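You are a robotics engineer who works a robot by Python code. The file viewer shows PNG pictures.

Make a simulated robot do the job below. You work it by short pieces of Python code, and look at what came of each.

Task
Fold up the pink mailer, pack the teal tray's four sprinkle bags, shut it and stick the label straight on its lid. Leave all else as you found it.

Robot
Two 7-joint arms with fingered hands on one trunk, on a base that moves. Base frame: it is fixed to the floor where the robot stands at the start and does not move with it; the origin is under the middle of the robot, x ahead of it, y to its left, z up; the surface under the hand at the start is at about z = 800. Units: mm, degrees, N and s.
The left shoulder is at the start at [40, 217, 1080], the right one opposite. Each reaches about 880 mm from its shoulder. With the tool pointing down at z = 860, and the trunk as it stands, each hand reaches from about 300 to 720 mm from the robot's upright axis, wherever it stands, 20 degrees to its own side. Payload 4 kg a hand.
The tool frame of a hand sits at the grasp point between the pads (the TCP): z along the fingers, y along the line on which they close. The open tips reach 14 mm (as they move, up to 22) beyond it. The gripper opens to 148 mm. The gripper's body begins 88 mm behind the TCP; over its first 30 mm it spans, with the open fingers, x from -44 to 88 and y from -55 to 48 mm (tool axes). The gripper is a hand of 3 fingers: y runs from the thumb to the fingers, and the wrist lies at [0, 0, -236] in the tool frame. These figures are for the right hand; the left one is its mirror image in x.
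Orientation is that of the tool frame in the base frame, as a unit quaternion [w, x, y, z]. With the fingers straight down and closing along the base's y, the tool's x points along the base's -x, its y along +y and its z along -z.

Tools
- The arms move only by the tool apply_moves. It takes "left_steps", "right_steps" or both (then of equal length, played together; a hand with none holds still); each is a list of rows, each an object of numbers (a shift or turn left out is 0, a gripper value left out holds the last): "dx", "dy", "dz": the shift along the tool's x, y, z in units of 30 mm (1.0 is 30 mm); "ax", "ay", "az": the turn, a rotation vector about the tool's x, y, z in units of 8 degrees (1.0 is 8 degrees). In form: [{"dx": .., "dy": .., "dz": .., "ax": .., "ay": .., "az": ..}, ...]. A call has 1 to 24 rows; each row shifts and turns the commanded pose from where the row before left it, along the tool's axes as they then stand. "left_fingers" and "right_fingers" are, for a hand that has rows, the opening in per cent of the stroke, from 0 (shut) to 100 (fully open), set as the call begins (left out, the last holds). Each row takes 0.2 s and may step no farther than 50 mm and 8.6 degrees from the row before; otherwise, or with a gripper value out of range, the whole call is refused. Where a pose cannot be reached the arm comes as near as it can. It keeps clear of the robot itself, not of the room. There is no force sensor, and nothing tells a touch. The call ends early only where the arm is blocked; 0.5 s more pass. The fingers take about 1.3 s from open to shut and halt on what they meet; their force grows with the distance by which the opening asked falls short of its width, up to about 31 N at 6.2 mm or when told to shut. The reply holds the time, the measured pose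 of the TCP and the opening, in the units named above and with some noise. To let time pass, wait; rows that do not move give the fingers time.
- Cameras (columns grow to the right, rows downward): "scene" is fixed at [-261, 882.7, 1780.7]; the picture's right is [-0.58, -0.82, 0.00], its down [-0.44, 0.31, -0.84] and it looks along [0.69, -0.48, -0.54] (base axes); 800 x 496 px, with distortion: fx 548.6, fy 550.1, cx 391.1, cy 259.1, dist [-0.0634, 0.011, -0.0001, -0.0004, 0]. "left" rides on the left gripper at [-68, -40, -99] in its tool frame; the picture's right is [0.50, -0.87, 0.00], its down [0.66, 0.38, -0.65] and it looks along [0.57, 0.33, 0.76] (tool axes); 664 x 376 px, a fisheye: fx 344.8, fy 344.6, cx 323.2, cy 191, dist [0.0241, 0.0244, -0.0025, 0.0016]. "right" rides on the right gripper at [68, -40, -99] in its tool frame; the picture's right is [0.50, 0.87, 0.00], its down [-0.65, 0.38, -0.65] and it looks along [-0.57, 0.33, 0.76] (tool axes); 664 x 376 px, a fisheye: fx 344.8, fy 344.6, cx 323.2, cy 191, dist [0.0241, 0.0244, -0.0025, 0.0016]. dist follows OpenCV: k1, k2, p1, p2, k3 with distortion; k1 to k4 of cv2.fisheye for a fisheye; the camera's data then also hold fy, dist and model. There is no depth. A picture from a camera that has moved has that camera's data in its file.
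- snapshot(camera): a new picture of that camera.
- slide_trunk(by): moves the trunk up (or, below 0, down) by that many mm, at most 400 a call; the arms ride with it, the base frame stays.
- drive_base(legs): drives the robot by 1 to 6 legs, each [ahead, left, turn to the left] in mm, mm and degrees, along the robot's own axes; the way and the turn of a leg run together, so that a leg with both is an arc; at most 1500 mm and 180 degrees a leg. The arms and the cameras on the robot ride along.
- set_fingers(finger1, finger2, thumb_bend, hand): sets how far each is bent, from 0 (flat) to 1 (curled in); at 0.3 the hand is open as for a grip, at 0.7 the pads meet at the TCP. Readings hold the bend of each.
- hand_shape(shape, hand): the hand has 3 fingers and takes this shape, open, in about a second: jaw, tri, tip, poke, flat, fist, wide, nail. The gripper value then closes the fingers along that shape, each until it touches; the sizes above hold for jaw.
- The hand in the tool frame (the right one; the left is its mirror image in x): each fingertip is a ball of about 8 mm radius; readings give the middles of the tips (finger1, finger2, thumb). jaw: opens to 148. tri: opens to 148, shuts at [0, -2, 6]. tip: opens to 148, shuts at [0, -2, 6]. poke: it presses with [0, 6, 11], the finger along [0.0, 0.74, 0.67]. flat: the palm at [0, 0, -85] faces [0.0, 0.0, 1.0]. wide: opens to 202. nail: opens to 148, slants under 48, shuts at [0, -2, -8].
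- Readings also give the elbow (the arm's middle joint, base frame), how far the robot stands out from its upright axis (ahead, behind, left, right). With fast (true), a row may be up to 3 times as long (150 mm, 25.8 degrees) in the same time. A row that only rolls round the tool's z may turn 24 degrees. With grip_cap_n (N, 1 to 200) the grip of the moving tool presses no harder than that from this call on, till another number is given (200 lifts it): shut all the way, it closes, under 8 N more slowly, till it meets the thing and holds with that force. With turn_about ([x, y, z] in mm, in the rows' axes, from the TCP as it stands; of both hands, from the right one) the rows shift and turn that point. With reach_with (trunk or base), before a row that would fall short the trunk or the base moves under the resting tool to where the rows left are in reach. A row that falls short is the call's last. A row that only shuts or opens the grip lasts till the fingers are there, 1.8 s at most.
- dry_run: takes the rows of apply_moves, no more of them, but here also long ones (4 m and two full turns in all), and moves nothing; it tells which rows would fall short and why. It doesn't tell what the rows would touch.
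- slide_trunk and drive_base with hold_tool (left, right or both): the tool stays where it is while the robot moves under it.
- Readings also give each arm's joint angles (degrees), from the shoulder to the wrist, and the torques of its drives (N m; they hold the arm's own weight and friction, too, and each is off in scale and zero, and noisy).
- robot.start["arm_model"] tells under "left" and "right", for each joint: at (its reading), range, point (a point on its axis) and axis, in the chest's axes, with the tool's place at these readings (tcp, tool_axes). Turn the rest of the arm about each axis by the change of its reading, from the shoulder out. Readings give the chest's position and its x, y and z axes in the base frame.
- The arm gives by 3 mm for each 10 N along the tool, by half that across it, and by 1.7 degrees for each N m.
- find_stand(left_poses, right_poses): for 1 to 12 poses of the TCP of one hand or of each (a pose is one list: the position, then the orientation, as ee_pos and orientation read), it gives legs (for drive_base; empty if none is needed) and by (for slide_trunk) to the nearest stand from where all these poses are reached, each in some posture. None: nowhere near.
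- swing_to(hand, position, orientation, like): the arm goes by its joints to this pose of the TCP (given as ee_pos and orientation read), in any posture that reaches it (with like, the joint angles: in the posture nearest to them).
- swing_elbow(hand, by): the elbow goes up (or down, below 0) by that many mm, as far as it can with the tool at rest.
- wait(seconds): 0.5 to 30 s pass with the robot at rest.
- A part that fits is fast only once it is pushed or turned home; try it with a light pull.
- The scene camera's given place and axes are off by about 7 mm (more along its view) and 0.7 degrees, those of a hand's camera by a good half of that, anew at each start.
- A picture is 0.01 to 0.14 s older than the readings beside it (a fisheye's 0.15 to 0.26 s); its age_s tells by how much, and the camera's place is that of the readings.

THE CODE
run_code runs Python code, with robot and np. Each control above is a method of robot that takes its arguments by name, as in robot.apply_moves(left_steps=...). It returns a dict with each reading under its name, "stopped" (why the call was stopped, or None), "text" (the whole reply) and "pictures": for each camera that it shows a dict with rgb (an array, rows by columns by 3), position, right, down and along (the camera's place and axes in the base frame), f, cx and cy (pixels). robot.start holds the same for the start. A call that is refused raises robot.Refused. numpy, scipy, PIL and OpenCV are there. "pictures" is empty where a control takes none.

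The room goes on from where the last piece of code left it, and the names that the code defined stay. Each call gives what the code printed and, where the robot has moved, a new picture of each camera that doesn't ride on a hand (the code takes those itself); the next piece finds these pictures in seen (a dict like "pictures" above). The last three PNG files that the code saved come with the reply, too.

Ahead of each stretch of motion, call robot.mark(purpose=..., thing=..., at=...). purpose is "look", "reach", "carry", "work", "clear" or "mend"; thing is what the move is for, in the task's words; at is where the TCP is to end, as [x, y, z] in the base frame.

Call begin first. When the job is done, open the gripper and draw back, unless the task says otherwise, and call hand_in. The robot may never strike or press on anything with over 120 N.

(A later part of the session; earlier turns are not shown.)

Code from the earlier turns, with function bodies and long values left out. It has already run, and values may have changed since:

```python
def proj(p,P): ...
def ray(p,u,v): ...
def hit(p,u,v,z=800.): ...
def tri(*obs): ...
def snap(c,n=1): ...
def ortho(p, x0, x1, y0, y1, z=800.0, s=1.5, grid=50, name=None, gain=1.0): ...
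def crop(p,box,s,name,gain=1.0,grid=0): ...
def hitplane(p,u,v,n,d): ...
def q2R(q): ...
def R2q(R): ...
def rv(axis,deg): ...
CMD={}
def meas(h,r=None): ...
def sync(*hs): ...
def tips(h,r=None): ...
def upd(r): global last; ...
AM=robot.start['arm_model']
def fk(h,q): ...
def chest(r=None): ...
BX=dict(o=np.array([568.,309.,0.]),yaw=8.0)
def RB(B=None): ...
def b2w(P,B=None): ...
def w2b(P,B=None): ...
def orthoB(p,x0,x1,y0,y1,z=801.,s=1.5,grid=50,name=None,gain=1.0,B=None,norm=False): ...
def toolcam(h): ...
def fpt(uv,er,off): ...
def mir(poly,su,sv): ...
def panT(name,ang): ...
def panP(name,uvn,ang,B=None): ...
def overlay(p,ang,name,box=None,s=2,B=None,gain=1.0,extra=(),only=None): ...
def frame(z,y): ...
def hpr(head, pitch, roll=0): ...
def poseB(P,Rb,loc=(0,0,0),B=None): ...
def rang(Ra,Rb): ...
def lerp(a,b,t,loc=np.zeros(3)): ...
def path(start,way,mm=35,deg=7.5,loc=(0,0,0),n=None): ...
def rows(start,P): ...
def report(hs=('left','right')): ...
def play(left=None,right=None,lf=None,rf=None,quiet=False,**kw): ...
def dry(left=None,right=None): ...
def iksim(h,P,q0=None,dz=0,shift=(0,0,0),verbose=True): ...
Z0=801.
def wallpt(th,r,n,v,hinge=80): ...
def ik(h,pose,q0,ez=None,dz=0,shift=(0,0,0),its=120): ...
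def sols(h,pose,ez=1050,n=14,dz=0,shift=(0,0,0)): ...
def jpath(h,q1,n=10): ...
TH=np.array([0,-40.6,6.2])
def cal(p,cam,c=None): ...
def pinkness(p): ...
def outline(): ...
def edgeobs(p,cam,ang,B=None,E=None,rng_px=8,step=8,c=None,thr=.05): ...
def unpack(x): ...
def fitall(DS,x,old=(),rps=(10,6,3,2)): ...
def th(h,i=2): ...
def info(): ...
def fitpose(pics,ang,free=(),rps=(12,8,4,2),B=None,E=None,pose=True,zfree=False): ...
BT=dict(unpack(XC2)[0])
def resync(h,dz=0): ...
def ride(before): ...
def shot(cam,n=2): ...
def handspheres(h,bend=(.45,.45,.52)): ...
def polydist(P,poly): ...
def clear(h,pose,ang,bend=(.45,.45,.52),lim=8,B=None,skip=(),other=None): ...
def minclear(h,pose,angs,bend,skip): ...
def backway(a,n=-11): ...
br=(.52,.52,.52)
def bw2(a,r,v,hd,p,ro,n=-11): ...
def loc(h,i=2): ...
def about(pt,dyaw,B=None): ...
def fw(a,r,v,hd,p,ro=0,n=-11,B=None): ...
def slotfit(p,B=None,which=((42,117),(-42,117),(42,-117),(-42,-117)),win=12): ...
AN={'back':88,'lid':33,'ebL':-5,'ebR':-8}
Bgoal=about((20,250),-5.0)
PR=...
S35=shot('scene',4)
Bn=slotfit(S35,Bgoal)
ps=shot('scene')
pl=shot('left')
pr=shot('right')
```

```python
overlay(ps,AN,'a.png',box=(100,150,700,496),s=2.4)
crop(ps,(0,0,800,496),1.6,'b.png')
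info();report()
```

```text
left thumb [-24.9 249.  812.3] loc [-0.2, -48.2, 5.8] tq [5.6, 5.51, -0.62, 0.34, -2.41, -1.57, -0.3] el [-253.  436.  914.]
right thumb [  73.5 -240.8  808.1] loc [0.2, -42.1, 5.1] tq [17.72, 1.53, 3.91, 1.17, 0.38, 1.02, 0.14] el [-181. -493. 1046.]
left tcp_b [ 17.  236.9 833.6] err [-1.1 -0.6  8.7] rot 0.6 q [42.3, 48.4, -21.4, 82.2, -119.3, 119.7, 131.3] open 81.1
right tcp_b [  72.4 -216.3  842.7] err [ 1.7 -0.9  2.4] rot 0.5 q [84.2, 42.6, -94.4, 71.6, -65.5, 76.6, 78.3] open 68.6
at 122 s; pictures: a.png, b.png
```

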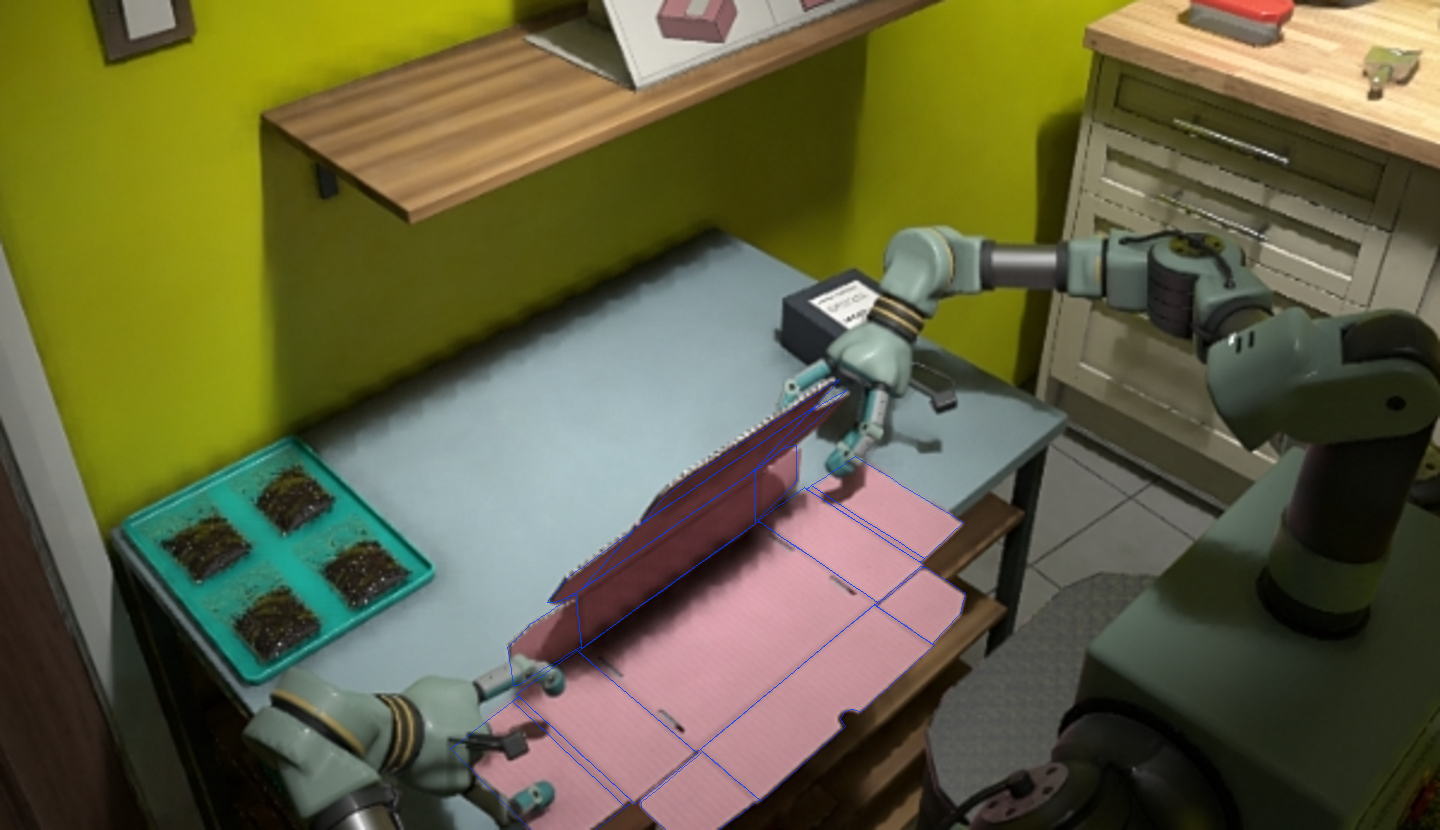

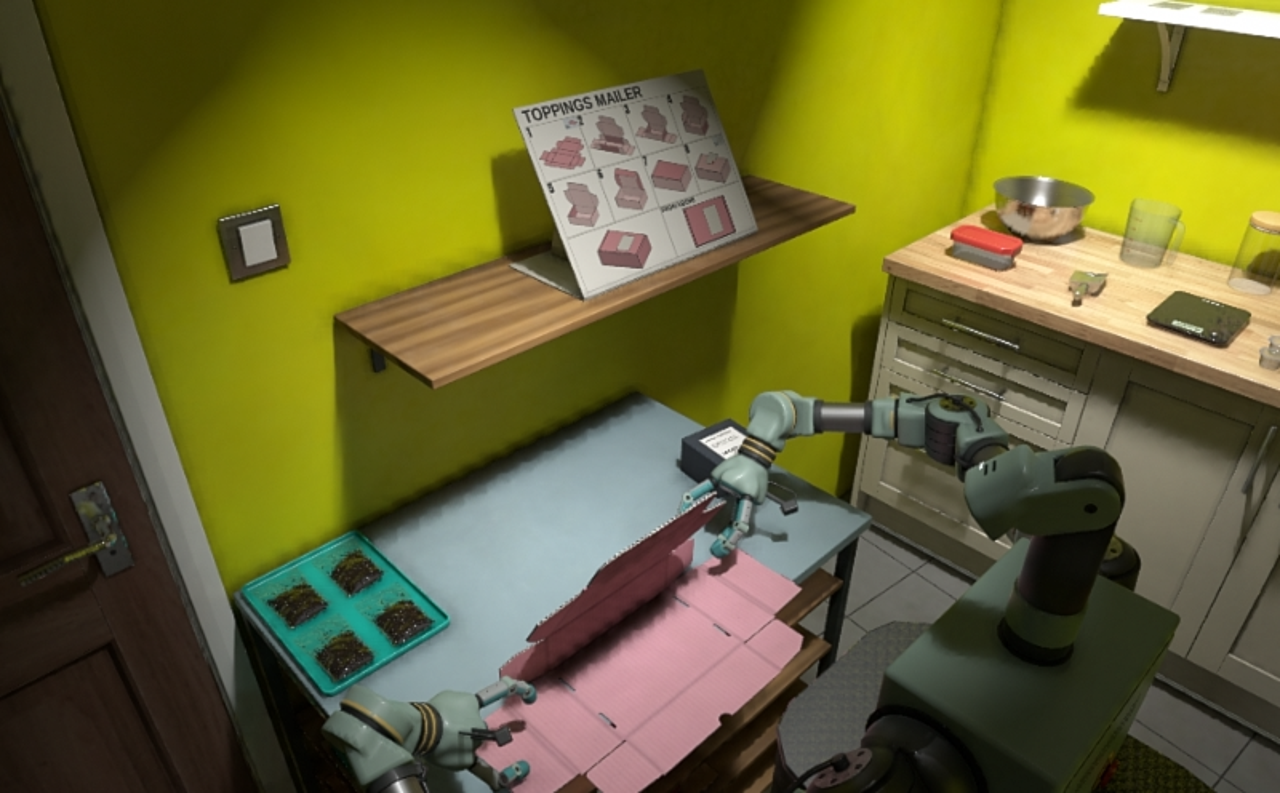

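```python
src='''
def rt(pct): return 8+.74*pct
def bd(pct): return (.7-.004*pct,)*3
def tiploc(h,pct):
    r=rt(pct);s=1 if h=='right' else -1
    return np.array([[.866*r*s,.5*r,6],[-.866*r*s,.5*r,6],[0,-r,6]])
def lowloc(pct,roll,r=None,z=6):
    # middle of the two lowest tips for roll +-60/180, thumb for roll 0
    r=r or rt(pct);a=np.radians(-90-roll);return np.array([np.cos(a),np.sin(a),0])*r*.5+[0,0,z]
def pp(P,hd,p,ro,pct,B=None): return poseB(P,hpr(hd,p,ro),lowloc(pct,ro),B)
def shB(du,dv): return RB(BT)@np.array([du,dv,0.])
def margin(h,q):
    lim=np.array(AM[h]['range']);return float(np.min(np.minimum(q-lim[:,0],lim[:,1]-q)))
def chk(h,P,q0=None,dz=0,shift=(0,0,0),tag=''):
    o=iksim(h,P,q0,dz,shift,False);print(tag,h,'n',len(P),'worst %.1f'%max(a[1] for a in o),'marg %.0f'%min(margin(h,a[0]) for a in o),'qend',o[-1][0].round(),'elb',o[-1][2].round(),'minelbz %.0f'%min(a[2][2] for a in o));return o[-1][0]
'''
open('lib4.py','w').write(src);exec(src)
AN={'back':88,'lid':33,'ebL':-5,'ebR':-5}
for hd in(-50,-60,-70):
  for p_ in (40,48,56):
    for u in (0,10):
        ps_=pp((u,-30,809.5),hd,p_,60,35)
        print(hd,p_,u,clear('left',ps_,AN,bd(35),lim=10,skip=('thT','f1T')))
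for sh in ((0,0),(-60,45),(-90,45)):
    print(sh)
    up=(CMD['left'][0]+[0,0,50],CMD['left'][1]);st=(up[0]+shB(*sh),up[1])
    for hd in (-55,-65):
        P=path(st,[pp((-10,60,860),hd,48,60,35),pp((0,-30,809.5),hd,48,60,35)])
        q=chk('left',P,shift=shB(*sh),tag='hold1 %d'%hd)
    P=path(P[-1],[pp((22,-30,809.5),-90,55,60,20)]);chk('left',P,q,shift=shB(*sh),tag='hold2')
```

```text
-50 40 0 {'f11~floor': 10, 'f12~floor': 0, 'th2~floor': 1, 'cam~floor': 8, 'cam~front': 8, 'f12~table': 3, 'th2~table': 3}
-50 40 10 {'f11~floor': 10, 'f12~floor': 0, 'th2~floor': 1, 'cam~floor': 8, 'cam~front': 8, 'f12~table': 3, 'th2~table': 3}
-50 48 0 {'f12~floor': 1, 'th2~floor': 1, 'f12~table': 4, 'th2~table': 4}
-50 48 10 {'f12~floor': 1, 'th2~floor': 1, 'f12~table': 4, 'th2~table': 4}
-50 56 0 {'f12~floor': 2, 'th2~floor': 2, 'wrist~tuck': 6, 'f12~table': 5, 'th2~table': 5}
-50 56 10 {'f12~floor': 2, 'th2~floor': 2, 'wrist~tuck': -3, 'f12~table': 5, 'th2~table': 5}
-60 40 0 {'f11~floor': 10, 'f12~floor': 0, 'th2~floor': 1, 'cam~floor': 8, 'f12~table': 3, 'th2~table': 3}
-60 40 10 {'f11~floor': 10, 'f12~floor': 0, 'th2~floor': 1, 'cam~floor': 8, 'f12~table': 3, 'th2~table': 3}
-60 48 0 {'f12~floor': 1, 'th2~floor': 1, 'f12~table': 4, 'th2~table': 4}
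-60 48 10 {'f12~floor': 1, 'th2~floor': 1, 'wrist~tuck': 4, 'f12~table': 4, 'th2~table': 4}
-60 56 0 {'f12~floor': 2, 'th2~floor': 2, 'wrist~lid': 10, 'wrist~tuck': -9, 'f12~table': 5, 'th2~table': 5}
-60 56 10 {'f12~floor': 2, 'th2~floor': 2, 'neck~lid': 3, 'wrist~lid': 0, 'neck~tuck': 3, 'wrist~tuck': -18, 'f12~table': 5, 'th2~table': 5}
-70 40 0 {'f11~floor': 10, 'f12~floor': 0, 'th2~floor': 1, 'cam~floor': 8, 'f12~table': 3, 'th2~table': 3}
-70 40 10 {'f11~floor': 10, 'f12~floor': 0, 'th2~floor': 1, 'cam~floor': 8, 'wrist~lid': 8, 'wrist~tuck': 10, 'wrist~wL': 6, 'f12~table': 3, 'th2~table': 3}
-70 48 0 {'f12~floor': 1, 'th2~floor': 1, 'wrist~lid': -2, 'wrist~tuck': -8, 'wrist~wL': 2, 'f12~table': 4, 'th2~table': 4}
-70 48 10 {'f12~floor': 1, 'th2~floor': 1, 'neck~lid': 4, 'wrist~lid': -12, 'neck~tuck': 5, 'wrist~tuck': -16, 'wrist~wL': -8, 'f12~table': 4, 'th2~table': 4}
-70 56 0 {'f12~floor': 2, 'th2~floor': 2, 'neck~lid': -2, 'wrist~lid': -9, 'neck~tuck': -3, 'wrist~tuck': -26, 'wrist~wL': 4, 'f12~table': 5, 'th2~table': 5}
-70 56 10 {'f12~floor': 2, 'th2~floor': 2, 'neck~lid': -11, 'wrist~lid': -18, 'neck~tuck': -11, 'wrist~tuck': -35, 'wrist~wL': -4, 'f12~table': 5, 'th2~table': 5}
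(0, 0)
hold1 -55 left n 16 worst 0.0 marg 18 qend [  67.   37.  -76.  120. -146.   72.  130.] elb [-157.  360.  967.] minelbz 948
hold1 -65 left n 17 worst 0.0 marg 23 qend [  71.   39.  -80.  116. -131.   62.  118.] elb [-155.  369.  987.] minelbz 948
hold2 left n 4 worst 0.0 marg 33 qend [ 80.  33. -88.  95. -99.  67.  70.] elb [-126.  336. 1029.] minelbz 1002
(-60, 45)
hold1 -55 left n 16 worst 0.0 marg 26 qend [  74.   28.  -83.  104. -138.   63.  129.] elb [-181.  355.  993.] minelbz 948
hold1 -65 left n 17 worst 0.0 marg 37 qend [  77.   29.  -86.   99. -122.   56.  114.] elb [-179.  359. 1009.] minelbz 949
hold2 left n 4 worst 0.0 marg 44 qend [ 82.  21. -89.  75. -93.  69.  60.] elb [-158.  312. 1034.] minelbz 1020
(-90, 45)
hold1 -55 left n 16 worst 0.0 marg 33 qend [  77.   27.  -85.   96. -131.   58.  126.] elb [-204.  345. 1007.] minelbz 949
hold1 -65 left n 17 worst 0.0 marg 40 qend [  79.   27.  -87.   91. -115.   54.  107.] elb [-202.  347. 1015.] minelbz 949
hold2 left n 4 worst 0.0 marg 41 qend [ 82.  18. -88.  65. -91.  72.  52.] elb [-183.  288. 1034.] minelbz 1023
at 122 s; pictures: none, as the robot has not moved
```

```python
for sh in ((0,0),(-60,45),(-90,45)):
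    print(sh);S=shB(*sh)
    st=(CMD['right'][0]+[0,0,30]+S,CMD['right'][1])
    P=path(st,[bw2(88,60,-225,84,22,-93,-18),bw2(88,60,-104,84,22,-93,-12),bw2(88,60,-104,84,22,-10,-12)]);q=chk('right',P,shift=S,tag='fork')
    P=path(P[-1],[bw2(88,60,-230,84,22,-40,-18),poseB([-150,-230,900],hpr(75,30,0),TH),poseB([-175,-110,785],hpr(70,35,0),TH),fw(0,62,-95,70,35,0),fw(45,62,-95,70,35,0),fw(90,62,-95,70,35,0),fw(145,62,-95,70,40,0)]);q=chk('right',P,q,shift=S,tag='front')
    P=path(P[-1],[pp((0,-230,830),90,30,60,100),pp((0,-150,826),90,30,60,100),pp((0,-70,826),90,30,60,58)]);q=chk('right',P,q,shift=S,tag='ears')
    P=path(P[-1],[pp((0,-230,830),90,30,60,60),poseB([-63,-290,788],hpr(60,35,0),TH),poseB([-63,-255,788],hpr(60,35,0),TH),poseB([-63,-230,900],hpr(80,20,0),TH),pp((0,-134,858),90,0,60,55),pp((0,-134,858),90,90,60,50),pp((0,-134,818),90,90,60,20)]);q=chk('right',P,q,shift=S,tag='side')
```

```text
(0, 0)
fork right n 27 worst 0.0 marg 57 qend [ 71.  36. -73.  79. -63.  59.  87.] elb [-171. -461.  986.] minelbz 947
front right n 21 worst 28.4 marg 1 qend [  45.   28.  -36.  121. -139.   97.  144.] elb [-218. -426.  863.] minelbz 778
ears right n 12 worst 0.0 marg 14 qend [  39.   15.  -19.   97. -135.  111.  158.] elb [-221. -350.  819.] minelbz 819
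side right n 38 worst 153.1 marg 1 qend [ 128.   -5. -146.   97.  -37.   40.  171.] elb [-161. -222. 1283.] minelbz 824
(-60, 45)
fork right n 27 worst 0.0 marg 45 qend [ 75.  30. -74.  54. -61.  77.  68.] elb [-205. -381. 1001.] minelbz 964
front right n 21 worst 0.0 marg 11 qend [  51.   34.  -39.  107. -126.   88.  136.] elb [-271. -411.  899.] minelbz 849
ears right n 12 worst 0.0 marg 16 qend [ 61.  33. -58.  79. -88.  78. 156.] elb [-242. -403.  937.] minelbz 906
side right n 38 worst 16.4 marg 1 qend [ 116.    7. -146.   81.  -61.   59.  171.] elb [-187. -256. 1220.] minelbz 950
(-90, 45)
fork right n 27 worst 0.0 marg 21 qend [ 78.  22. -75.  35. -63.  87.  58.] elb [-212. -333. 1012.] minelbz 974
front right n 21 worst 469.9 marg 1 qend [  56.   34.  -44.  100. -121.   83.  133.] elb [-286. -409.  920.] minelbz 883
ears right n 12 worst 0.0 marg 24 qend [ 70.  32. -72.  69. -74.  74. 148.] elb [-249. -393.  975.] minelbz 927
side right n 38 worst 0.0 marg 2 qend [  86.   19.  -86.   71. -131.  111.  164.] elb [-201. -317. 1056.] minelbz 959
at 122 s; pictures: none, as the robot has not moved
```

```python
def tp(P,hd,p,ro,pct,B=None):
    # lowest single tip (roll 0, +-120, +-240) at P
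    a=np.radians(-90-ro);return poseB(P,hpr(hd,p,ro),[rt(pct)*np.cos(a),rt(pct)*np.sin(a),6],B)
def fwp(a,r,v,n=-11):
    t=np.radians(a);return [-80-r*np.cos(t)+n*np.sin(t),v,Z0+r*np.sin(t)+n*np.cos(t)]
def M(h,P): 
    P=np.array(P,float)
    return P if h=='right' else P*[1,-1,1]
for sh in ((0,0),(-40,0),(-40,45),(-60,45)):
    print(sh);S=shB(*sh)
    st=(CMD['right'][0]+[0,0,30]+S,CMD['right'][1])
    P=path(st,[bw2(88,60,-225,84,22,-93,-18),bw2(88,60,-104,84,22,-93,-12),bw2(88,60,-104,84,22,-10,-12)]);q=chk('right',P,shift=S,tag='fork')
    P=path(P[-1],[bw2(88,60,-230,84,22,-40,-18),tp([-50,-280,900],75,30,-120,46),tp([-150,-230,900],75,30,-240,46),tp([-175,-110,785],70,35,-240,46)]+[tp(fwp(a,62,-95),70,35,-240,46) for a in(0,45,90,145)]);q=chk('right',P,q,shift=S,tag='front')
    P=path(P[-1],[pp((0,-230,830),90,30,-180,100),pp((0,-150,826),90,30,-180,100),pp((0,-70,826),90,30,-180,58)]);q=chk('right',P,q,shift=S,tag='ears')
    P=path(P[-1],[pp((0,-230,830),90,30,-180,60),tp([-63,-290,788],60,35,-240,55),tp([-63,-255,788],60,35,-240,55),tp([-63,-230,900],80,20,-240,55),pp((0,-134,858),90,0,-180,55),pp((0,-134,858),90,90,-180,50),pp((0,-134,818),90,90,-180,20)]);q=chk('right',P,q,shift=S,tag='side')
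    P=path(P[-1],[pp((0,-134,920),90,90,-180,20),pp((0,0,920),90,60,-120,35),pp((0,30,810),90,55,-60,35)]);q=chk('right',P,q,shift=S,tag='holdR')
    q=[80,33,-88,95,-99,67,70]
    P=path(pp((22,-30,809.5),-90,55,60,20),[pp((0,30,920),-90,55,60,20),pp((0,260,900),-90,30,180,100),pp((0,230,830),-90,30,180,100),pp((0,70,826),-90,30,180,58)]);q=chk('left',P,q,shift=S,tag='ears')
    P=path(P[-1],[pp((0,230,830),-90,30,180,60),tp([-63,290,788],-60,35,240,55),tp([-63,255,788],-60,35,240,55),tp([-63,230,900],-80,20,240,55),pp((0,134,858),-90,0,180,55),pp((0,134,858),-90,90,180,50),pp((0,134,818),-90,90,180,20)]);q=chk('left',P,q,shift=S,tag='side')
```

```text
(0, 0)
fork right n 27 worst 0.0 marg 57 qend [ 71.  36. -73.  79. -63.  59.  87.] elb [-171. -461.  986.] minelbz 947
front right n 41 worst 34.1 marg 1 qend [  63.   44.  -66.  122. -119.   56.  -75.] elb [-216. -504.  962.] minelbz 886
ears right n 12 worst 0.0 marg 25 qend [ 64.  38. -70.  97. -83.  59. -67.] elb [-190. -471.  954.] minelbz 954
side right n 38 worst 0.0 marg 21 qend [  97.   20. -104.   95. -112.   93.  -46.] elb [-116. -371. 1115.] minelbz 871
holdR right n 20 worst 0.0 marg 40 qend [  82.   17.  -90.   91. -103.   65.   81.] elb [-111. -351. 1030.] minelbz 1030
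ears left n 27 worst 0.0 marg 36 qend [ 61.  52. -67.  98. -74.  64. -81.] elb [-222.  437.  971.] minelbz 971
side left n 38 worst 0.0 marg 25 qend [  96.   37. -103.  103. -116.   96.  -53.] elb [-137.  361. 1108.] minelbz 865
(-40, 0)
fork right n 27 worst 0.0 marg 53 qend [ 73.  30. -73.  64. -63.  67.  78.] elb [-189. -427.  991.] minelbz 953
front right n 41 worst 0.0 marg 5 qend [  69.   43.  -73.  113. -110.   51.  -81.] elb [-239. -496.  985.] minelbz 914
ears right n 12 worst 0.0 marg 35 qend [ 67.  34. -72.  86. -78.  62. -76.] elb [-212. -449.  962.] minelbz 962
side right n 38 worst 0.0 marg 29 qend [  96.   17. -104.   84. -111.   94.  -55.] elb [-150. -353. 1111.] minelbz 878
holdR right n 20 worst 0.0 marg 37 qend [ 82.  14. -88.  80. -99.  67.  71.] elb [-147. -332. 1029.] minelbz 1029
ears left n 27 worst 0.0 marg 46 qend [ 63.  47. -67.  87. -74.  69. -86.] elb [-237.  414.  971.] minelbz 971
side left n 38 worst 0.0 marg 24 qend [  96.   34. -103.   92. -114.   95.  -60.] elb [-166.  342. 1107.] minelbz 880
(-40, 45)
fork right n 27 worst 0.0 marg 54 qend [ 73.  34. -73.  62. -61.  72.  73.] elb [-199. -403.  996.] minelbz 959
front right n 41 worst 0.0 marg 7 qend [  67.   49.  -69.  112. -103.   52.  -90.] elb [-265. -478.  984.] minelbz 936
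ears right n 12 worst 0.0 marg 36 qend [ 66.  38. -69.  85. -77.  67. -82.] elb [-228. -428.  963.] minelbz 963
side right n 38 worst 0.0 marg 31 qend [  96.   24. -104.   87. -112.   95.  -58.] elb [-161. -345. 1109.] minelbz 879
holdR right n 20 worst 0.0 marg 43 qend [ 81.  20. -87.  84. -99.  69.  68.] elb [-157. -326. 1027.] minelbz 1027
ears left n 27 worst 0.0 marg 44 qend [ 64.  43. -68.  89. -76.  64. -79.] elb [-220.  438.  966.] minelbz 966
side left n 38 worst 0.0 marg 30 qend [  96.   28. -104.   91. -113.   95.  -55.] elb [-150.  353. 1110.] minelbz 874
(-60, 45)
fork right n 27 worst 0.0 marg 45 qend [ 75.  30. -74.  54. -61.  77.  68.] elb [-205. -381. 1001.] minelbz 964
front right n 41 worst 0.0 marg 11 qend [  69.   47.  -71.  108. -100.   52.  -94.] elb [-275. -470.  990.] minelbz 942
ears right n 12 worst 0.0 marg 40 qend [ 67.  36. -70.  79. -76.  70. -86.] elb [-237. -415.  967.] minelbz 967
side right n 38 worst 0.0 marg 29 qend [  96.   22. -104.   81. -111.   95.  -62.] elb [-177. -334. 1107.] minelbz 888
holdR right n 20 worst 0.0 marg 42 qend [ 81.  19. -87.  78. -97.  70.  62.] elb [-173. -314. 1028.] minelbz 1028
ears left n 27 worst 0.0 marg 47 qend [ 65.  41. -68.  83. -76.  67. -83.] elb [-230.  426.  967.] minelbz 967
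side left n 38 worst 0.0 marg 30 qend [  96.   26. -104.   85. -112.   95.  -59.] elb [-166.  342. 1108.] minelbz 881
at 122 s; pictures: none, as the robot has not moved
```

```python
for dz in (60,110,160):
    print(dz);S=np.zeros(3);kw=dict(dz=dz)
    st=(CMD['right'][0]+[0,0,dz],CMD['right'][1])
    P=path(st,[bw2(88,60,-225,84,22,-93,-18),bw2(88,60,-104,84,22,-93,-12),bw2(88,60,-104,84,22,-10,-12)]);q=chk('right',P,tag='fork',**kw)
    P=path(P[-1],[bw2(88,60,-230,84,22,-40,-18),tp([-50,-280,900],75,30,-120,46),tp([-150,-230,900],75,30,-240,46),tp([-168,-110,785],70,35,-240,46)]+[tp(fwp(a,62,-95),70,35,-240,46) for a in(0,45,90,145)]);q=chk('right',P,q,tag='front',**kw)
    P=path(P[-1],[pp((0,-230,830),90,30,-180,100),pp((0,-150,826),90,30,-180,100),pp((0,-70,826),90,30,-180,58)]);q=chk('right',P,q,tag='ears',**kw)
    P=path(P[-1],[pp((0,-230,830),90,30,-180,60),tp([-63,-290,788],60,35,-240,55),tp([-63,-255,788],60,35,-240,55),tp([-63,-230,900],80,20,-240,55),pp((0,-134,858),90,0,-180,55),pp((0,-134,858),90,90,-180,50),pp((0,-134,818),90,90,-180,20)]);q=chk('right',P,q,tag='side',**kw)
    P=path(P[-1],[pp((0,-134,920),90,90,-180,20),pp((0,0,920),90,60,-120,35),pp((0,30,810),90,55,-60,35)]);q=chk('right',P,q,tag='holdR',**kw)
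    st=(CMD['left'][0]+[0,0,dz],CMD['left'][1])
    P=path(st,[pp((-10,60,860),-60,47,60,35),pp((0,-30,809.5),-60,47,60,35)]);q=chk('left',P,tag='hold1',**kw)
    P=path(P[-1],[pp((22,-30,809.5),-90,55,60,20)]);q=chk('left',P,q,tag='hold2',**kw)
    P=path(P[-1],[pp((0,30,920),-90,55,60,20),pp((0,260,900),-90,30,180,100),pp((0,230,830),-90,30,180,100),pp((0,70,826),-90,30,180,58)]);q=chk('left',P,q,tag='ears',**kw)
    P=path(P[-1],[pp((0,230,830),-90,30,180,60),tp([-63,290,788],-60,35,240,55),tp([-63,255,788],-60,35,240,55),tp([-63,230,900],-80,20,240,55),pp((0,134,858),-90,0,180,55),pp((0,134,858),-90,90,180,50),pp((0,134,818),-90,90,180,20)]);q=chk('left',P,q,tag='side',**kw)
```

```text
60
fork right n 27 worst 0.0 marg 57 qend [ 65.  34. -73.  74. -62.  59.  79.] elb [-176. -451. 1013.] minelbz 976
front right n 41 worst 0.0 marg 5 qend [  53.   43.  -64.  119. -123.   54.  -81.] elb [-235. -497.  976.] minelbz 907
ears right n 12 worst 0.0 marg 29 qend [ 57.  36. -70.  92. -84.  58. -74.] elb [-201. -460.  979.] minelbz 979
side right n 38 worst 0.0 marg 26 qend [  91.   20. -106.   93. -116.   89.  -44.] elb [-113. -367. 1135.] minelbz 899
holdR right n 20 worst 0.0 marg 39 qend [  76.   16.  -91.   88. -106.   61.   79.] elb [-118. -346. 1051.] minelbz 1051
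hold1 left n 17 worst 0.0 marg 20 qend [  59.   37.  -76.  114. -144.   62.  121.] elb [-177.  363.  988.] minelbz 984
hold2 left n 5 worst 0.0 marg 30 qend [  74.   32.  -89.   92. -101.   62.   68.] elb [-131.  330. 1054.] minelbz 1007
ears left n 27 worst 0.0 marg 36 qend [ 53.  50. -65.  93. -75.  63. -87.] elb [-228.  426.  996.] minelbz 996
side left n 38 worst 0.0 marg 21 qend [  89.   37. -104.  101. -120.   90.  -50.] elb [-134.  357. 1130.] minelbz 904
110
fork right n 27 worst 0.0 marg 55 qend [ 61.  32. -73.  68. -62.  60.  72.] elb [-180. -437. 1038.] minelbz 1002
front right n 41 worst 0.0 marg 11 qend [  46.   41.  -63.  114. -124.   51.  -86.] elb [-252. -489.  995.] minelbz 934
ears right n 12 worst 0.0 marg 33 qend [ 52.  34. -69.  87. -83.  57. -81.] elb [-210. -448. 1002.] minelbz 1002
side right n 38 worst 0.0 marg 28 qend [  85.   19. -107.   90. -119.   85.  -43.] elb [-113. -361. 1151.] minelbz 930
holdR right n 20 worst 0.0 marg 38 qend [  71.   15.  -92.   84. -107.   57.   76.] elb [-126. -339. 1069.] minelbz 1069
hold1 left n 17 worst 0.0 marg 18 qend [  52.   36.  -74.  110. -146.   58.  118.] elb [-194.  355. 1004.] minelbz 1004
hold2 left n 5 worst 0.0 marg 28 qend [  69.   30.  -90.   88. -101.   58.   65.] elb [-136.  321. 1075.] minelbz 1025
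ears left n 27 worst 0.0 marg 38 qend [ 47.  46. -63.  87. -77.  63. -93.] elb [-234.  412. 1018.] minelbz 1018
side left n 38 worst 0.0 marg 15 qend [  84.   36. -106.   98. -123.   85.  -48.] elb [-133.  351. 1150.] minelbz 944
160
fork right n 27 worst 0.0 marg 51 qend [ 57.  28. -72.  61. -61.  62.  63.] elb [-182. -417. 1064.] minelbz 1030
front right n 41 worst 0.0 marg 17 qend [  41.   40.  -63.  109. -123.   47.  -92.] elb [-266. -480. 1021.] minelbz 969
ears right n 12 worst 0.0 marg 38 qend [ 48.  31. -68.  79. -82.  58. -90.] elb [-218. -432. 1027.] minelbz 1027
side right n 38 worst 0.0 marg 22 qend [  80.   17. -109.   86. -122.   80.  -43.] elb [-116. -353. 1168.] minelbz 968
holdR right n 20 worst 0.0 marg 37 qend [  66.   14.  -93.   78. -107.   54.   72.] elb [-136. -328. 1089.] minelbz 1089
hold1 left n 17 worst 0.0 marg 17 qend [  45.   34.  -73.  103. -147.   53.  114.] elb [-211.  345. 1023.] minelbz 1023
hold2 left n 5 worst 0.0 marg 28 qend [  65.   28.  -90.   82. -101.   55.   61.] elb [-142.  310. 1097.] minelbz 1045
ears left n 27 worst 0.0 marg 41 qend [  42.   43.  -60.   80.  -78.   65. -101.] elb [-239.  394. 1039.] minelbz 1039
side left n 38 worst 0.0 marg 8 qend [  79.   34. -107.   94. -125.   80.  -48.] elb [-133.  342. 1170.] minelbz 987
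at 122 s; pictures: none, as the robot has not moved
```

```python
def sweep(h,P,ang,pct,lim=8,skip=(),other=None,B=None):
    out={}
    for i,p in enumerate(P):
        a=ang[i] if isinstance(ang,list) else ang; pc=pct[i] if isinstance(pct,(list,np.ndarray)) else pct
        o=other[i] if isinstance(other,list) else other
        for k,v in clear(h,p,a,bd(pc),lim=lim,skip=skip,other=o,B=B).items():
            if k not in out or v<out[k][0]:out[k]=(v,i)
    print(h,len(P),out);return out
for h,pc in (('left',55),('right',46)):
    p,R=meas(h);sweep(h,[(p+[0,0,z],R) for z in range(20,111,10)],AN,pc,lim=20)
stL=(meas('left')[0]+[0,0,110],CMD['left'][1]);stR=(meas('right')[0]+[0,0,110],CMD['right'][1])
PL=path(stL,[pp((-45,190,905),-70,44,0,35),pp((-25,70,865),-60,47,60,35),pp((0,-30,822),-60,47,60,35)],deg=8.4)
sweep('left',PL,AN,45,lim=15)
PR=path(stR,[bw2(88,70,-240,84,22,-93,-18)],deg=8.4);sweep('right',PR,AN,46,lim=15)
PR2=path(PR[-1],[bw2(88,60,-200,84,22,-93,-18),bw2(88,60,-135,84,22,-93,-16),bw2(88,60,-104,84,22,-93,-12)],mm=12);sweep('right',PR2,AN,46,lim=10,other=pp((0,-30,809.5),-60,47,60,35)+(bd(35),))
```

```text
left 10 {'f12~wL': (15, 8), 'f1T~wL': (14, 9)}
right 10 {'f2T~ebR': (17, 0), 'th2~iR': (18, 0), 'thT~iR': (18, 0), 'f12~wR': (15, 8), 'f1T~wR': (13, 8)}
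left 16 {'f21~wL': (7, 7), 'f20~wL': (14, 7), 'f21~lid': (14, 9), 'f12~floor': (11, 15), 'f1T~floor': (10, 15), 'th2~floor': (12, 15), 'thT~floor': (10, 15), 'wrist~tuck': (9, 15), 'f12~table': (14, 15), 'f1T~table': (12, 15), 'th2~table': (14, 15), 'thT~table': (12, 15)}
right 11 {}
right 12 {'thT~ebR': (4, 4), 'th2~ebR': (5, 4), 'thT~back': (4, 11), 'th2~back': (5, 11), 'th1~ebR': (9, 10), 'th2~lid': (7, 11), 'thT~lid': (9, 11), 'th0~ebR': (9, 11), 'palm~wR': (4, 11), 'th2~wR': (9, 11)}
at 122 s; pictures: none, as the robot has not moved
```

```python
tgt=pp((0,-30,822),-60,47,60,35)
robot.mark(purpose='reach',thing='pink mailer floor and lid crease',at=[float(x) for x in tgt[0]])
upd(robot.slide_trunk(by=110))
for h in('left','right'):resync(h)
report()
PL=path(CMD['left'],[pp((-62,190,900),-68,43,0,35),pp((-35,70,860),-60,46,60,35),pp((0,-30,822),-60,46,60,35)],deg=8.4)
PR=path(CMD['right'],[bw2(88,66,-235,84,22,-93,-19)],n=len(PL))
sweep('left',PL,AN,45,lim=12);sweep('right',PR,AN,46,lim=12)
play(PL,PR,lf=35,rf=46)
info()
ps=shot('scene');pl=shot('left');pr=shot('right')
overlay(ps,AN,'a.png',box=(200,200,600,496),s=3);overlay(pl,AN,'b.png',s=1.6);overlay(pr,AN,'c.png',s=1.6)
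```

```text
left tcp_b [ 18.5 235.9 932.2] err [0. 0. 0.] rot 0.7 q [40.1, 48.0, -20.1, 83.2, -119.4, 117.8, 131.5] open 80.5
right tcp_b [  71.8 -215.6  948.2] err [0. 0. 0.] rot 0.2 q [84.1, 42.8, -94.9, 72.2, -65.0, 76.1, 78.5] open 67.6
left 16 {'f12~floor': (11, 15), 'f1T~floor': (10, 15), 'th2~floor': (11, 15), 'thT~floor': (10, 15), 'wrist~tuck': (12, 15)}
right 16 {}
left tcp_b [  3.6 -36.1 835.3] err [-0.4  0.9 -2.8] rot 0.6 q [31.8, 26.0, -43.6, 112.7, -157.9, 83.3, 92.2] open 51.5
right tcp_b [  59.  -237.2  868.1] err [-1.2  0.   1.5] rot 0.2 q [55.8, 44.6, -70.5, 64.2, -57.9, 75.5, -31.0] open 67.6
left thumb [ 24.8 -13.9 819.7] loc [-0.2, -34.0, 5.6] tq [12.23, 2.3, 4.9, 3.29, 0.08, -0.64, -0.03] el [-248.  315.  913.]
right thumb [ 102.3 -235.4  867.9] loc [0.0, -42.9, 6.1] tq [20.3, 5.03, 5.59, 1.55, 0.86, 0.42, 0.04] el [-232. -503. 1039.]
at 129 s; pictures: scene, a.png, b.png, c.png
```

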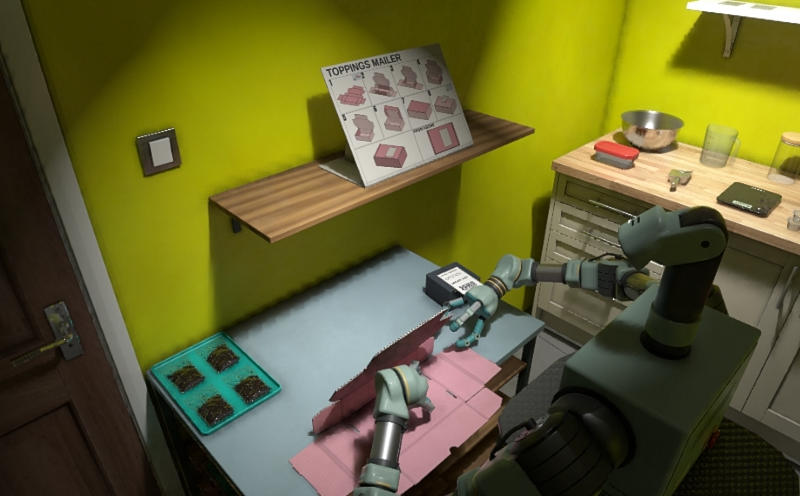

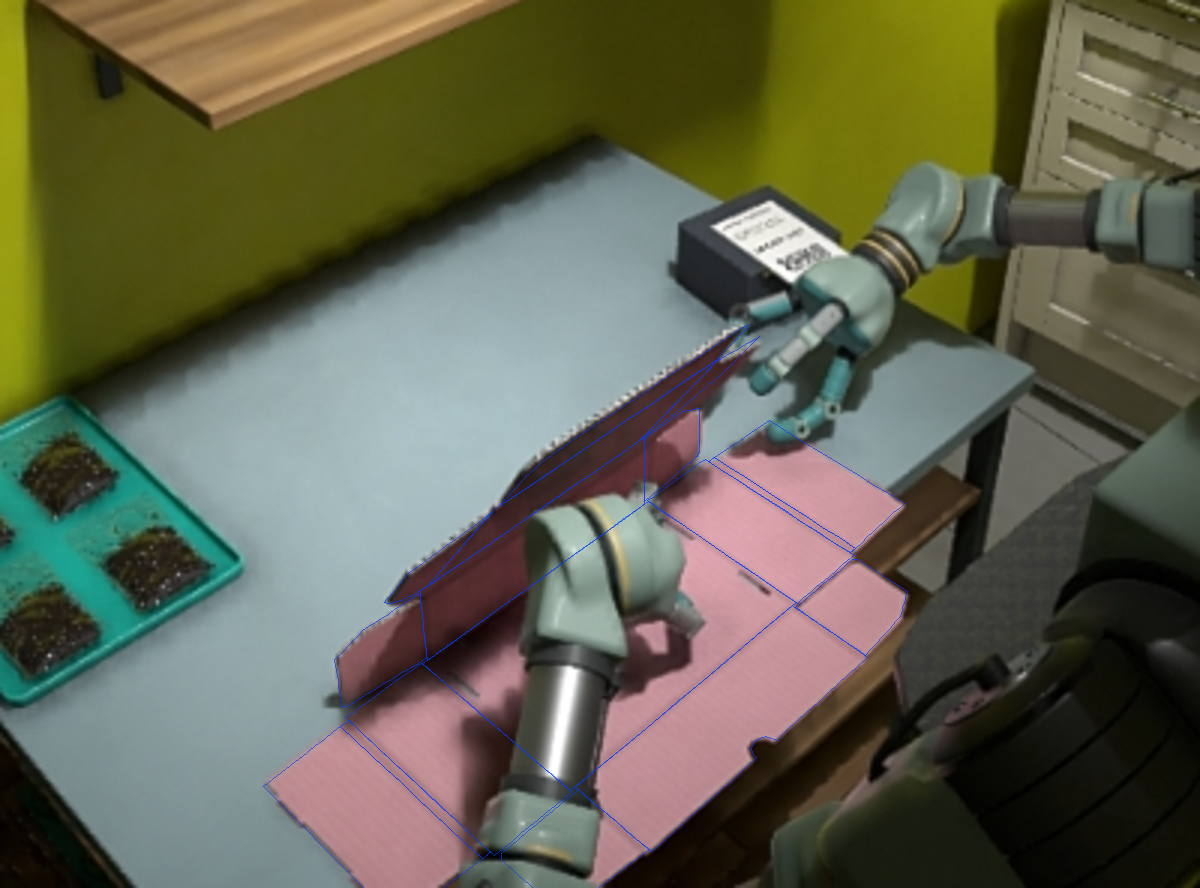

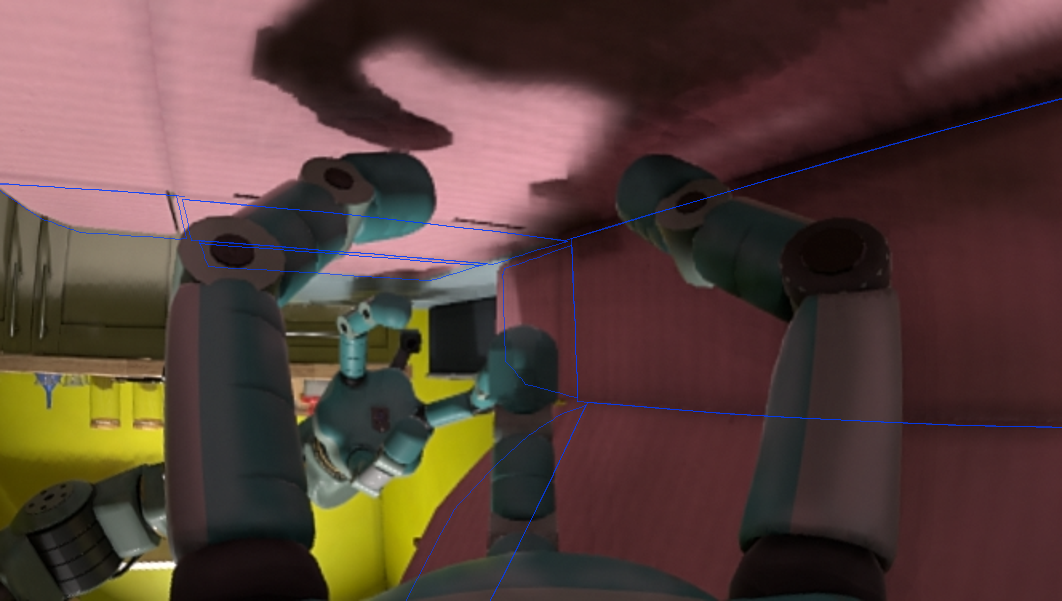

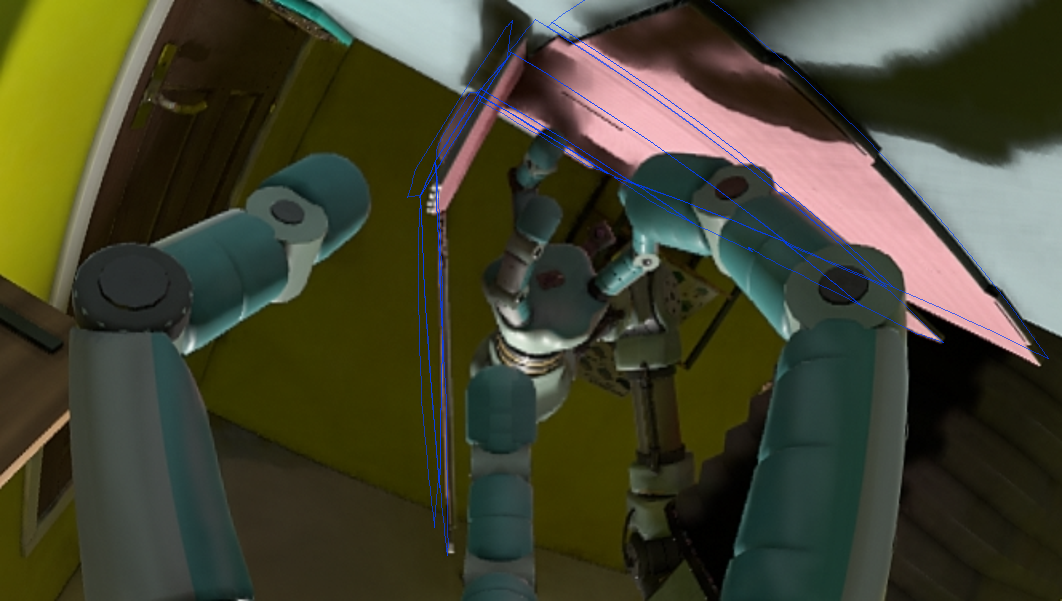

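```python
robot.mark(purpose='reach',thing='pink mailer back wall and lid',at=[float(x) for x in bw2(88,60,-104,84,22,-93,-10)[0]])
PR=path(CMD['right'],[bw2(88,60,-200,84,22,-93,-15),bw2(88,60,-135,84,22,-93,-13),bw2(88,60,-104,84,22,-93,-10)],mm=25)
PL=path(CMD['left'],[(CMD['left'][0]-[0,0,16.5],CMD['left'][1])],n=3)
play(PL,PR);info();print(w2b(tips('left')))
ps=shot('scene');pl=shot('left');pr=shot('right')
overlay(ps,AN,'a.png',box=(200,200,600,496),s=3);overlay(pl,AN,'b.png',s=1.6);overlay(pr,AN,'c.png',s=1.6)
```

```text
left tcp_b [  4.7 -35.5 827.2] err [0.7 1.5 5.6] rot 1.3 q [30.5, 25.8, -43.4, 111.8, -158.3, 81.4, 91.6] open 51.5
right tcp_b [  52.1 -110.1  862.6] err [ 1.  -3.8  1.6] rot 0.1 q [54.7, 36.7, -72.1, 76.1, -60.7, 55.3, -12.2] open 67.6
left thumb [ 25.3 -14.5 812. ] loc [-0.3, -32.5, 6.0] tq [6.61, 3.78, 1.02, -0.69, -0.31, 1.13, 0.02] el [-253.  308.  910.]
right thumb [  95.4 -108.1  862.3] loc [0.0, -42.9, 6.1] tq [20.57, 2.81, 5.49, 2.35, 0.71, 0.21, 0.02] el [-207. -463. 1017.]
[[-23.1 -42.9 811.1]
 [ 19.  -60.6 846.1]
 [ 25.3 -14.5 812. ]]
at 131 s; pictures: scene, a.png, b.png, c.png
```

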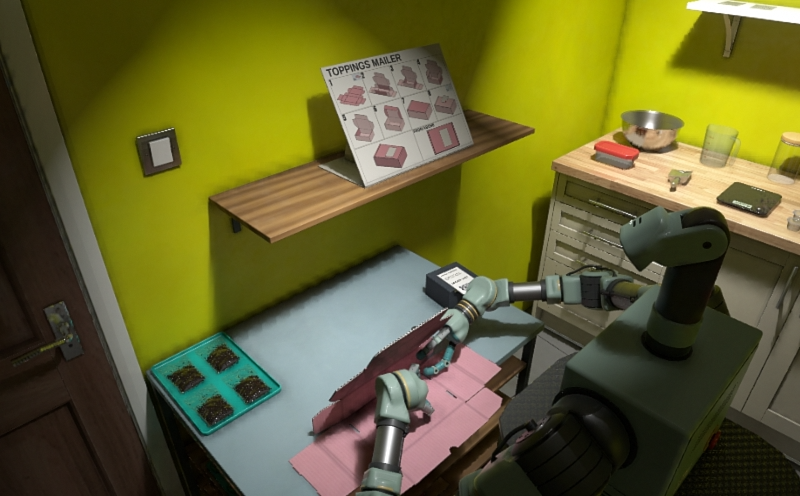

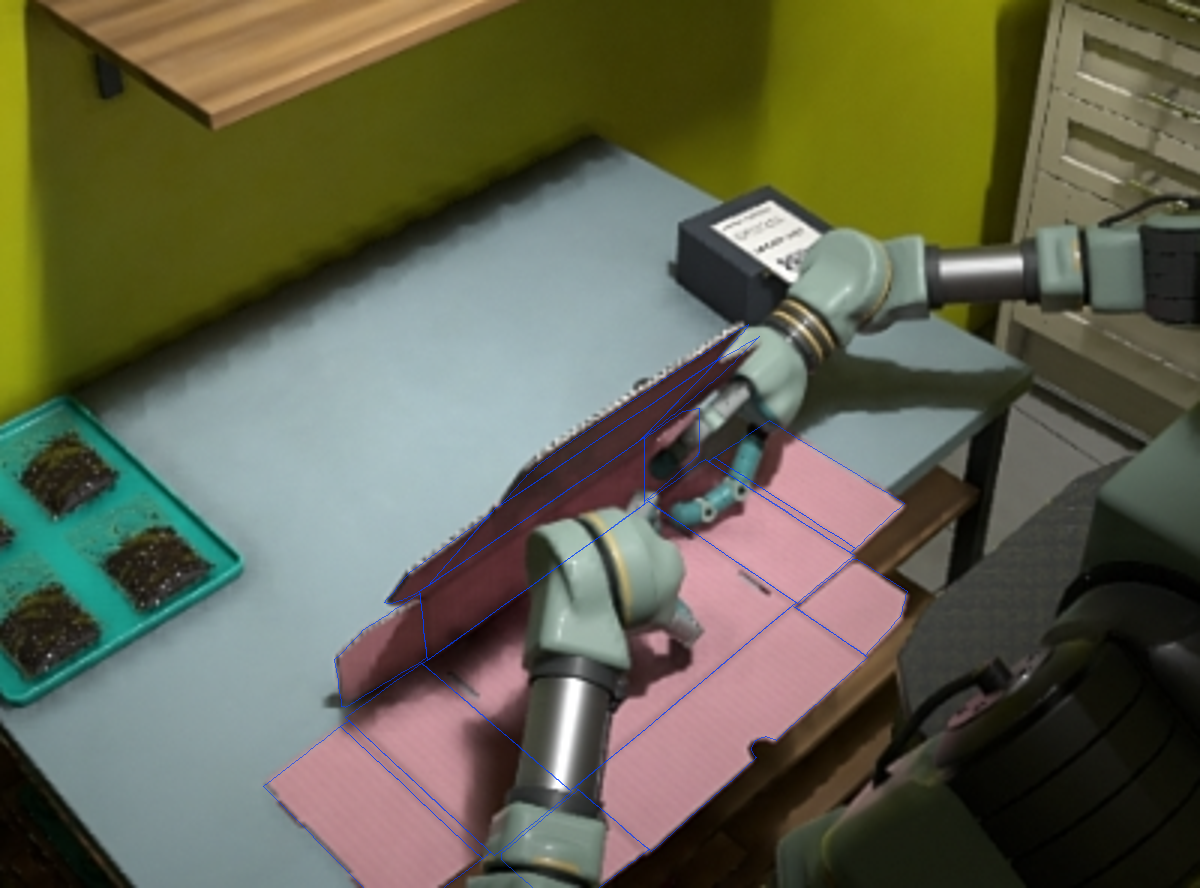

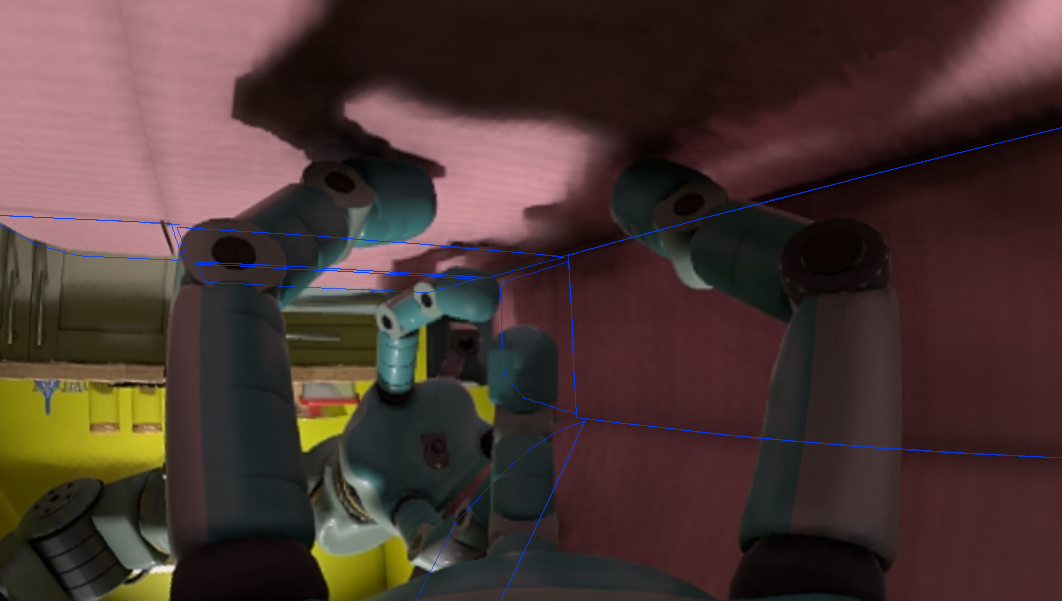

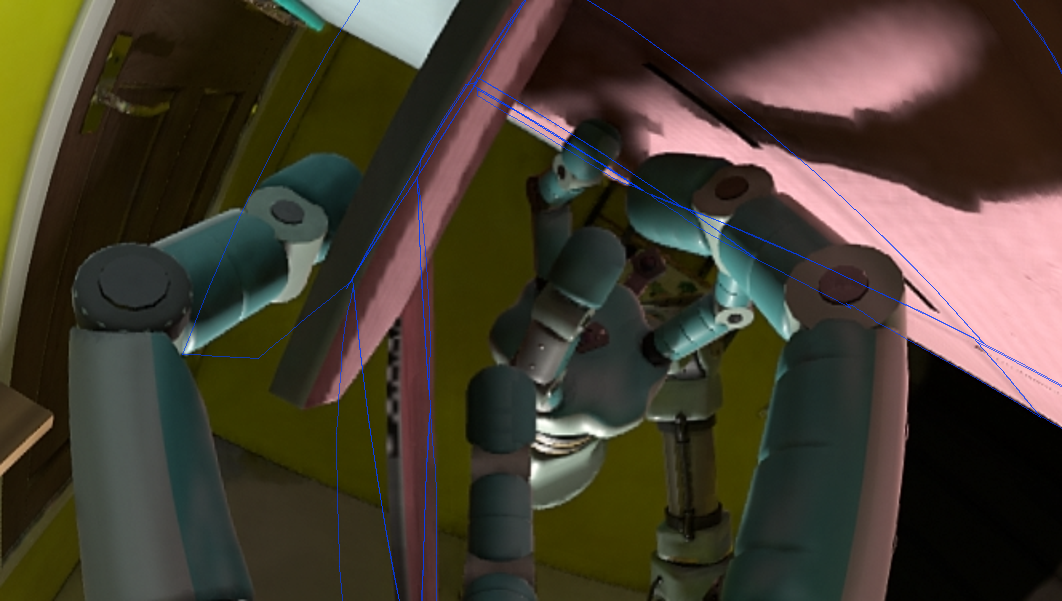

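```python
print('cam',w2b(pr['position']))
def lidneed(pose,pct,back):
    for l in np.arange(40,-100,-1):
        a=dict(AN,back=back,lid=l,ebR=0)
        c=clear('right',pose,a,bd(pct),lim=0)
        if not any(k.startswith('f') and ('~lid' in k or '~wR' in k) for k in c):return l,a
    return None,a
for ro in (-93,-80,-65,-50,-35,-20,-10,0):
    ps_=bw2(88,60,-104,84,22,ro,-10);l,a=lidneed(ps_,46,88)
    print(ro,'lid',l,'cam',w2b(ps_[0]+ps_[1]@[68,-40,-99]).round(),clear('right',ps_,a,bd(46),lim=6,other=meas('left')+(bd(35),)))
```

```text
cam [  79.4 -227.7  834.4]
-93 lid 40 cam [  82. -227.  837.] {'th2~back': 3, 'thT~back': 2, 'th2~lid': 6, 'th2~ebR': 5, 'f20~wR': 4, 'palm~wR': -1}
-80 lid 32 cam [  67. -225.  838.] {'th2~back': 3, 'thT~back': 2, 'f21~lid': 3, 'th2~ebR': 5, 'f20~wR': 1, 'f21~wR': 1, 'palm~wR': -5}
-65 lid 17 cam [  50. -221.  843.] {'th2~back': 2, 'thT~back': 2, 'f21~lid': 1, 'f22~lid': 3, 'th2~ebR': 4, 'f20~wR': 2, 'f21~wR': 1, 'palm~wR': -1}
-50 lid 40 cam [  36. -216.  852.] {'th2~back': 2, 'thT~back': 2, 'th0~ebR': 4, 'th1~ebR': 5, 'th2~ebR': 3, 'palm~wR': -5}
-35 lid 40 cam [  25. -209.  864.] {'th2~back': 1, 'thT~back': 2, 'th0~ebR': 1, 'th1~ebR': 2, 'th2~ebR': 2, 'f10~wR': 2, 'palm~wR': -8}
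-20 lid 29 cam [  17. -203.  879.] {'th2~back': 0, 'thT~back': 1, 'th0~ebR': -2, 'th1~ebR': -1, 'th2~ebR': 0, 'f10~wR': 1, 'palm~wR': -11}
-10 lid 21 cam [  15. -198.  890.] {'th2~back': -1, 'thT~back': 1, 'th0~ebR': -3, 'th1~ebR': -4, 'th2~ebR': -2, 'f10~wR': 1, 'palm~wR': -11}
0 lid 13 cam [  14. -194.  901.] {'th2~back': -3, 'thT~back': 1, 'th2~lid': 6, 'th0~ebR': -4, 'th1~ebR': -8, 'th2~ebR': -3, 'f10~wR': 1, 'palm~wR': -11}
at 131 s; pictures: none, as the robot has not moved
```

```python
l=33
for ro in np.arange(-93,11,4):
    ps_=bw2(88,60,-104,84,22,ro,-10)
    while True:
        a=dict(AN,back=88,lid=l,ebR=0);c=clear('right',ps_,a,bd(46),lim=0)
        if not any(k.startswith(('f','palm')) and ('~lid' in k or '~wR' in k) for k in c) or l<-100:break
        l-=1
    if (ro+93)%8==0:print(ro,'lid',l,clear('right',ps_,a,bd(46),lim=3,other=meas('left')+(bd(35),)))
```

```text
-93 lid 33 {'th2~back': 3, 'thT~back': 2}
-85 lid 31 {'th2~back': 3, 'thT~back': 2, 'palm~wR': 1}
-77 lid 25 {'th2~back': 3, 'thT~back': 2, 'palm~wR': 0}
-69 lid 19 {'th2~back': 2, 'thT~back': 2, 'palm~wR': 0}
-61 lid 13 {'th2~back': 2, 'thT~back': 2, 'f21~lid': 1, 'f22~lid': 3, 'f20~wR': 3, 'f21~wR': 1, 'palm~wR': 0}
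-53 lid 5 {'th2~back': 2, 'thT~back': 2, 'f21~lid': 0, 'f22~lid': 1, 'f21~wR': 1}
-45 lid -4 {'th2~back': 1, 'thT~back': 2, 'f21~lid': 0, 'f22~lid': 0, 'f2T~lid': 2, 'th0~ebR': 3, 'th2~ebR': 3, 'f21~wR': 2}
-37 lid -14 {'th2~back': 1, 'thT~back': 2, 'f21~lid': 2, 'f22~lid': 0, 'f2T~lid': 2, 'th0~ebR': 1, 'th1~ebR': 3, 'th2~ebR': 2}
-29 lid -24 {'th2~back': 0, 'thT~back': 2, 'f22~lid': 1, 'f2T~lid': 2, 'th0~ebR': 0, 'th1~ebR': 1, 'th2~ebR': 1}
-21 lid -32 {'th2~back': 0, 'thT~back': 1, 'f22~lid': 0, 'f2T~lid': 1, 'th0~ebR': -2, 'th1~ebR': -1, 'th2~ebR': 0}
-13 lid -41 {'th2~back': -1, 'thT~back': 1, 'f22~lid': 1, 'f2T~lid': 1, 'th0~ebR': -3, 'th1~ebR': -3, 'th2~ebR': -1}
-5 lid -49 {'th2~back': -2, 'thT~back': 1, 'f22~lid': 1, 'f2T~lid': 1, 'th0~ebR': -4, 'th1~ebR': -6, 'th2~ebR': -2}
3 lid -56 {'th2~back': -3, 'thT~back': 1, 'f22~lid': 0, 'f2T~lid': 0, 'th0~ebR': -5, 'th1~ebR': -9, 'th2~ebR': -4}
at 131 s; pictures: none, as the robot has not moved
```

```python
robot.mark(purpose='work',thing='pink mailer lid',at=[float(x) for x in bw2(88,60,-104,84,22,-15,-10)[0]])
PR=path(CMD['right'],[bw2(88,60,-104,84,22,-15,-10)],deg=7,loc=TH)
play(None,PR);info()
ps=shot('scene');pl=shot('left');pr=shot('right')
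A2=dict(AN,lid=-35,ebR=5)
overlay(ps,A2,'a.png',box=(200,200,600,496),s=3);overlay(pl,A2,'b.png',s=1.6);overlay(pr,A2,'c.png',s=1.6)
```

```text
right tcp_b [ 82.7 -94.4 898. ] err [ 0.1 -0.4 -1.3] rot 0.7 q [66.3, 34.7, -84.6, 72.3, -48.4, 52.7, 63.4] open 68.7
left thumb [ 25.8 -12.5 812.3] loc [-0.5, -34.3, 5.1] tq [6.69, 4.3, 0.89, -0.56, -0.42, 0.97, 0.0] el [-248.  308.  912.]
right thumb [  93.2 -105.6  857.8] loc [-0.4, -42.6, 6.2] tq [21.35, 1.52, 6.01, 2.71, 1.51, 1.31, 0.29] el [-177. -451. 1064.]
at 134 s; pictures: scene, a.png, b.png, c.png
```

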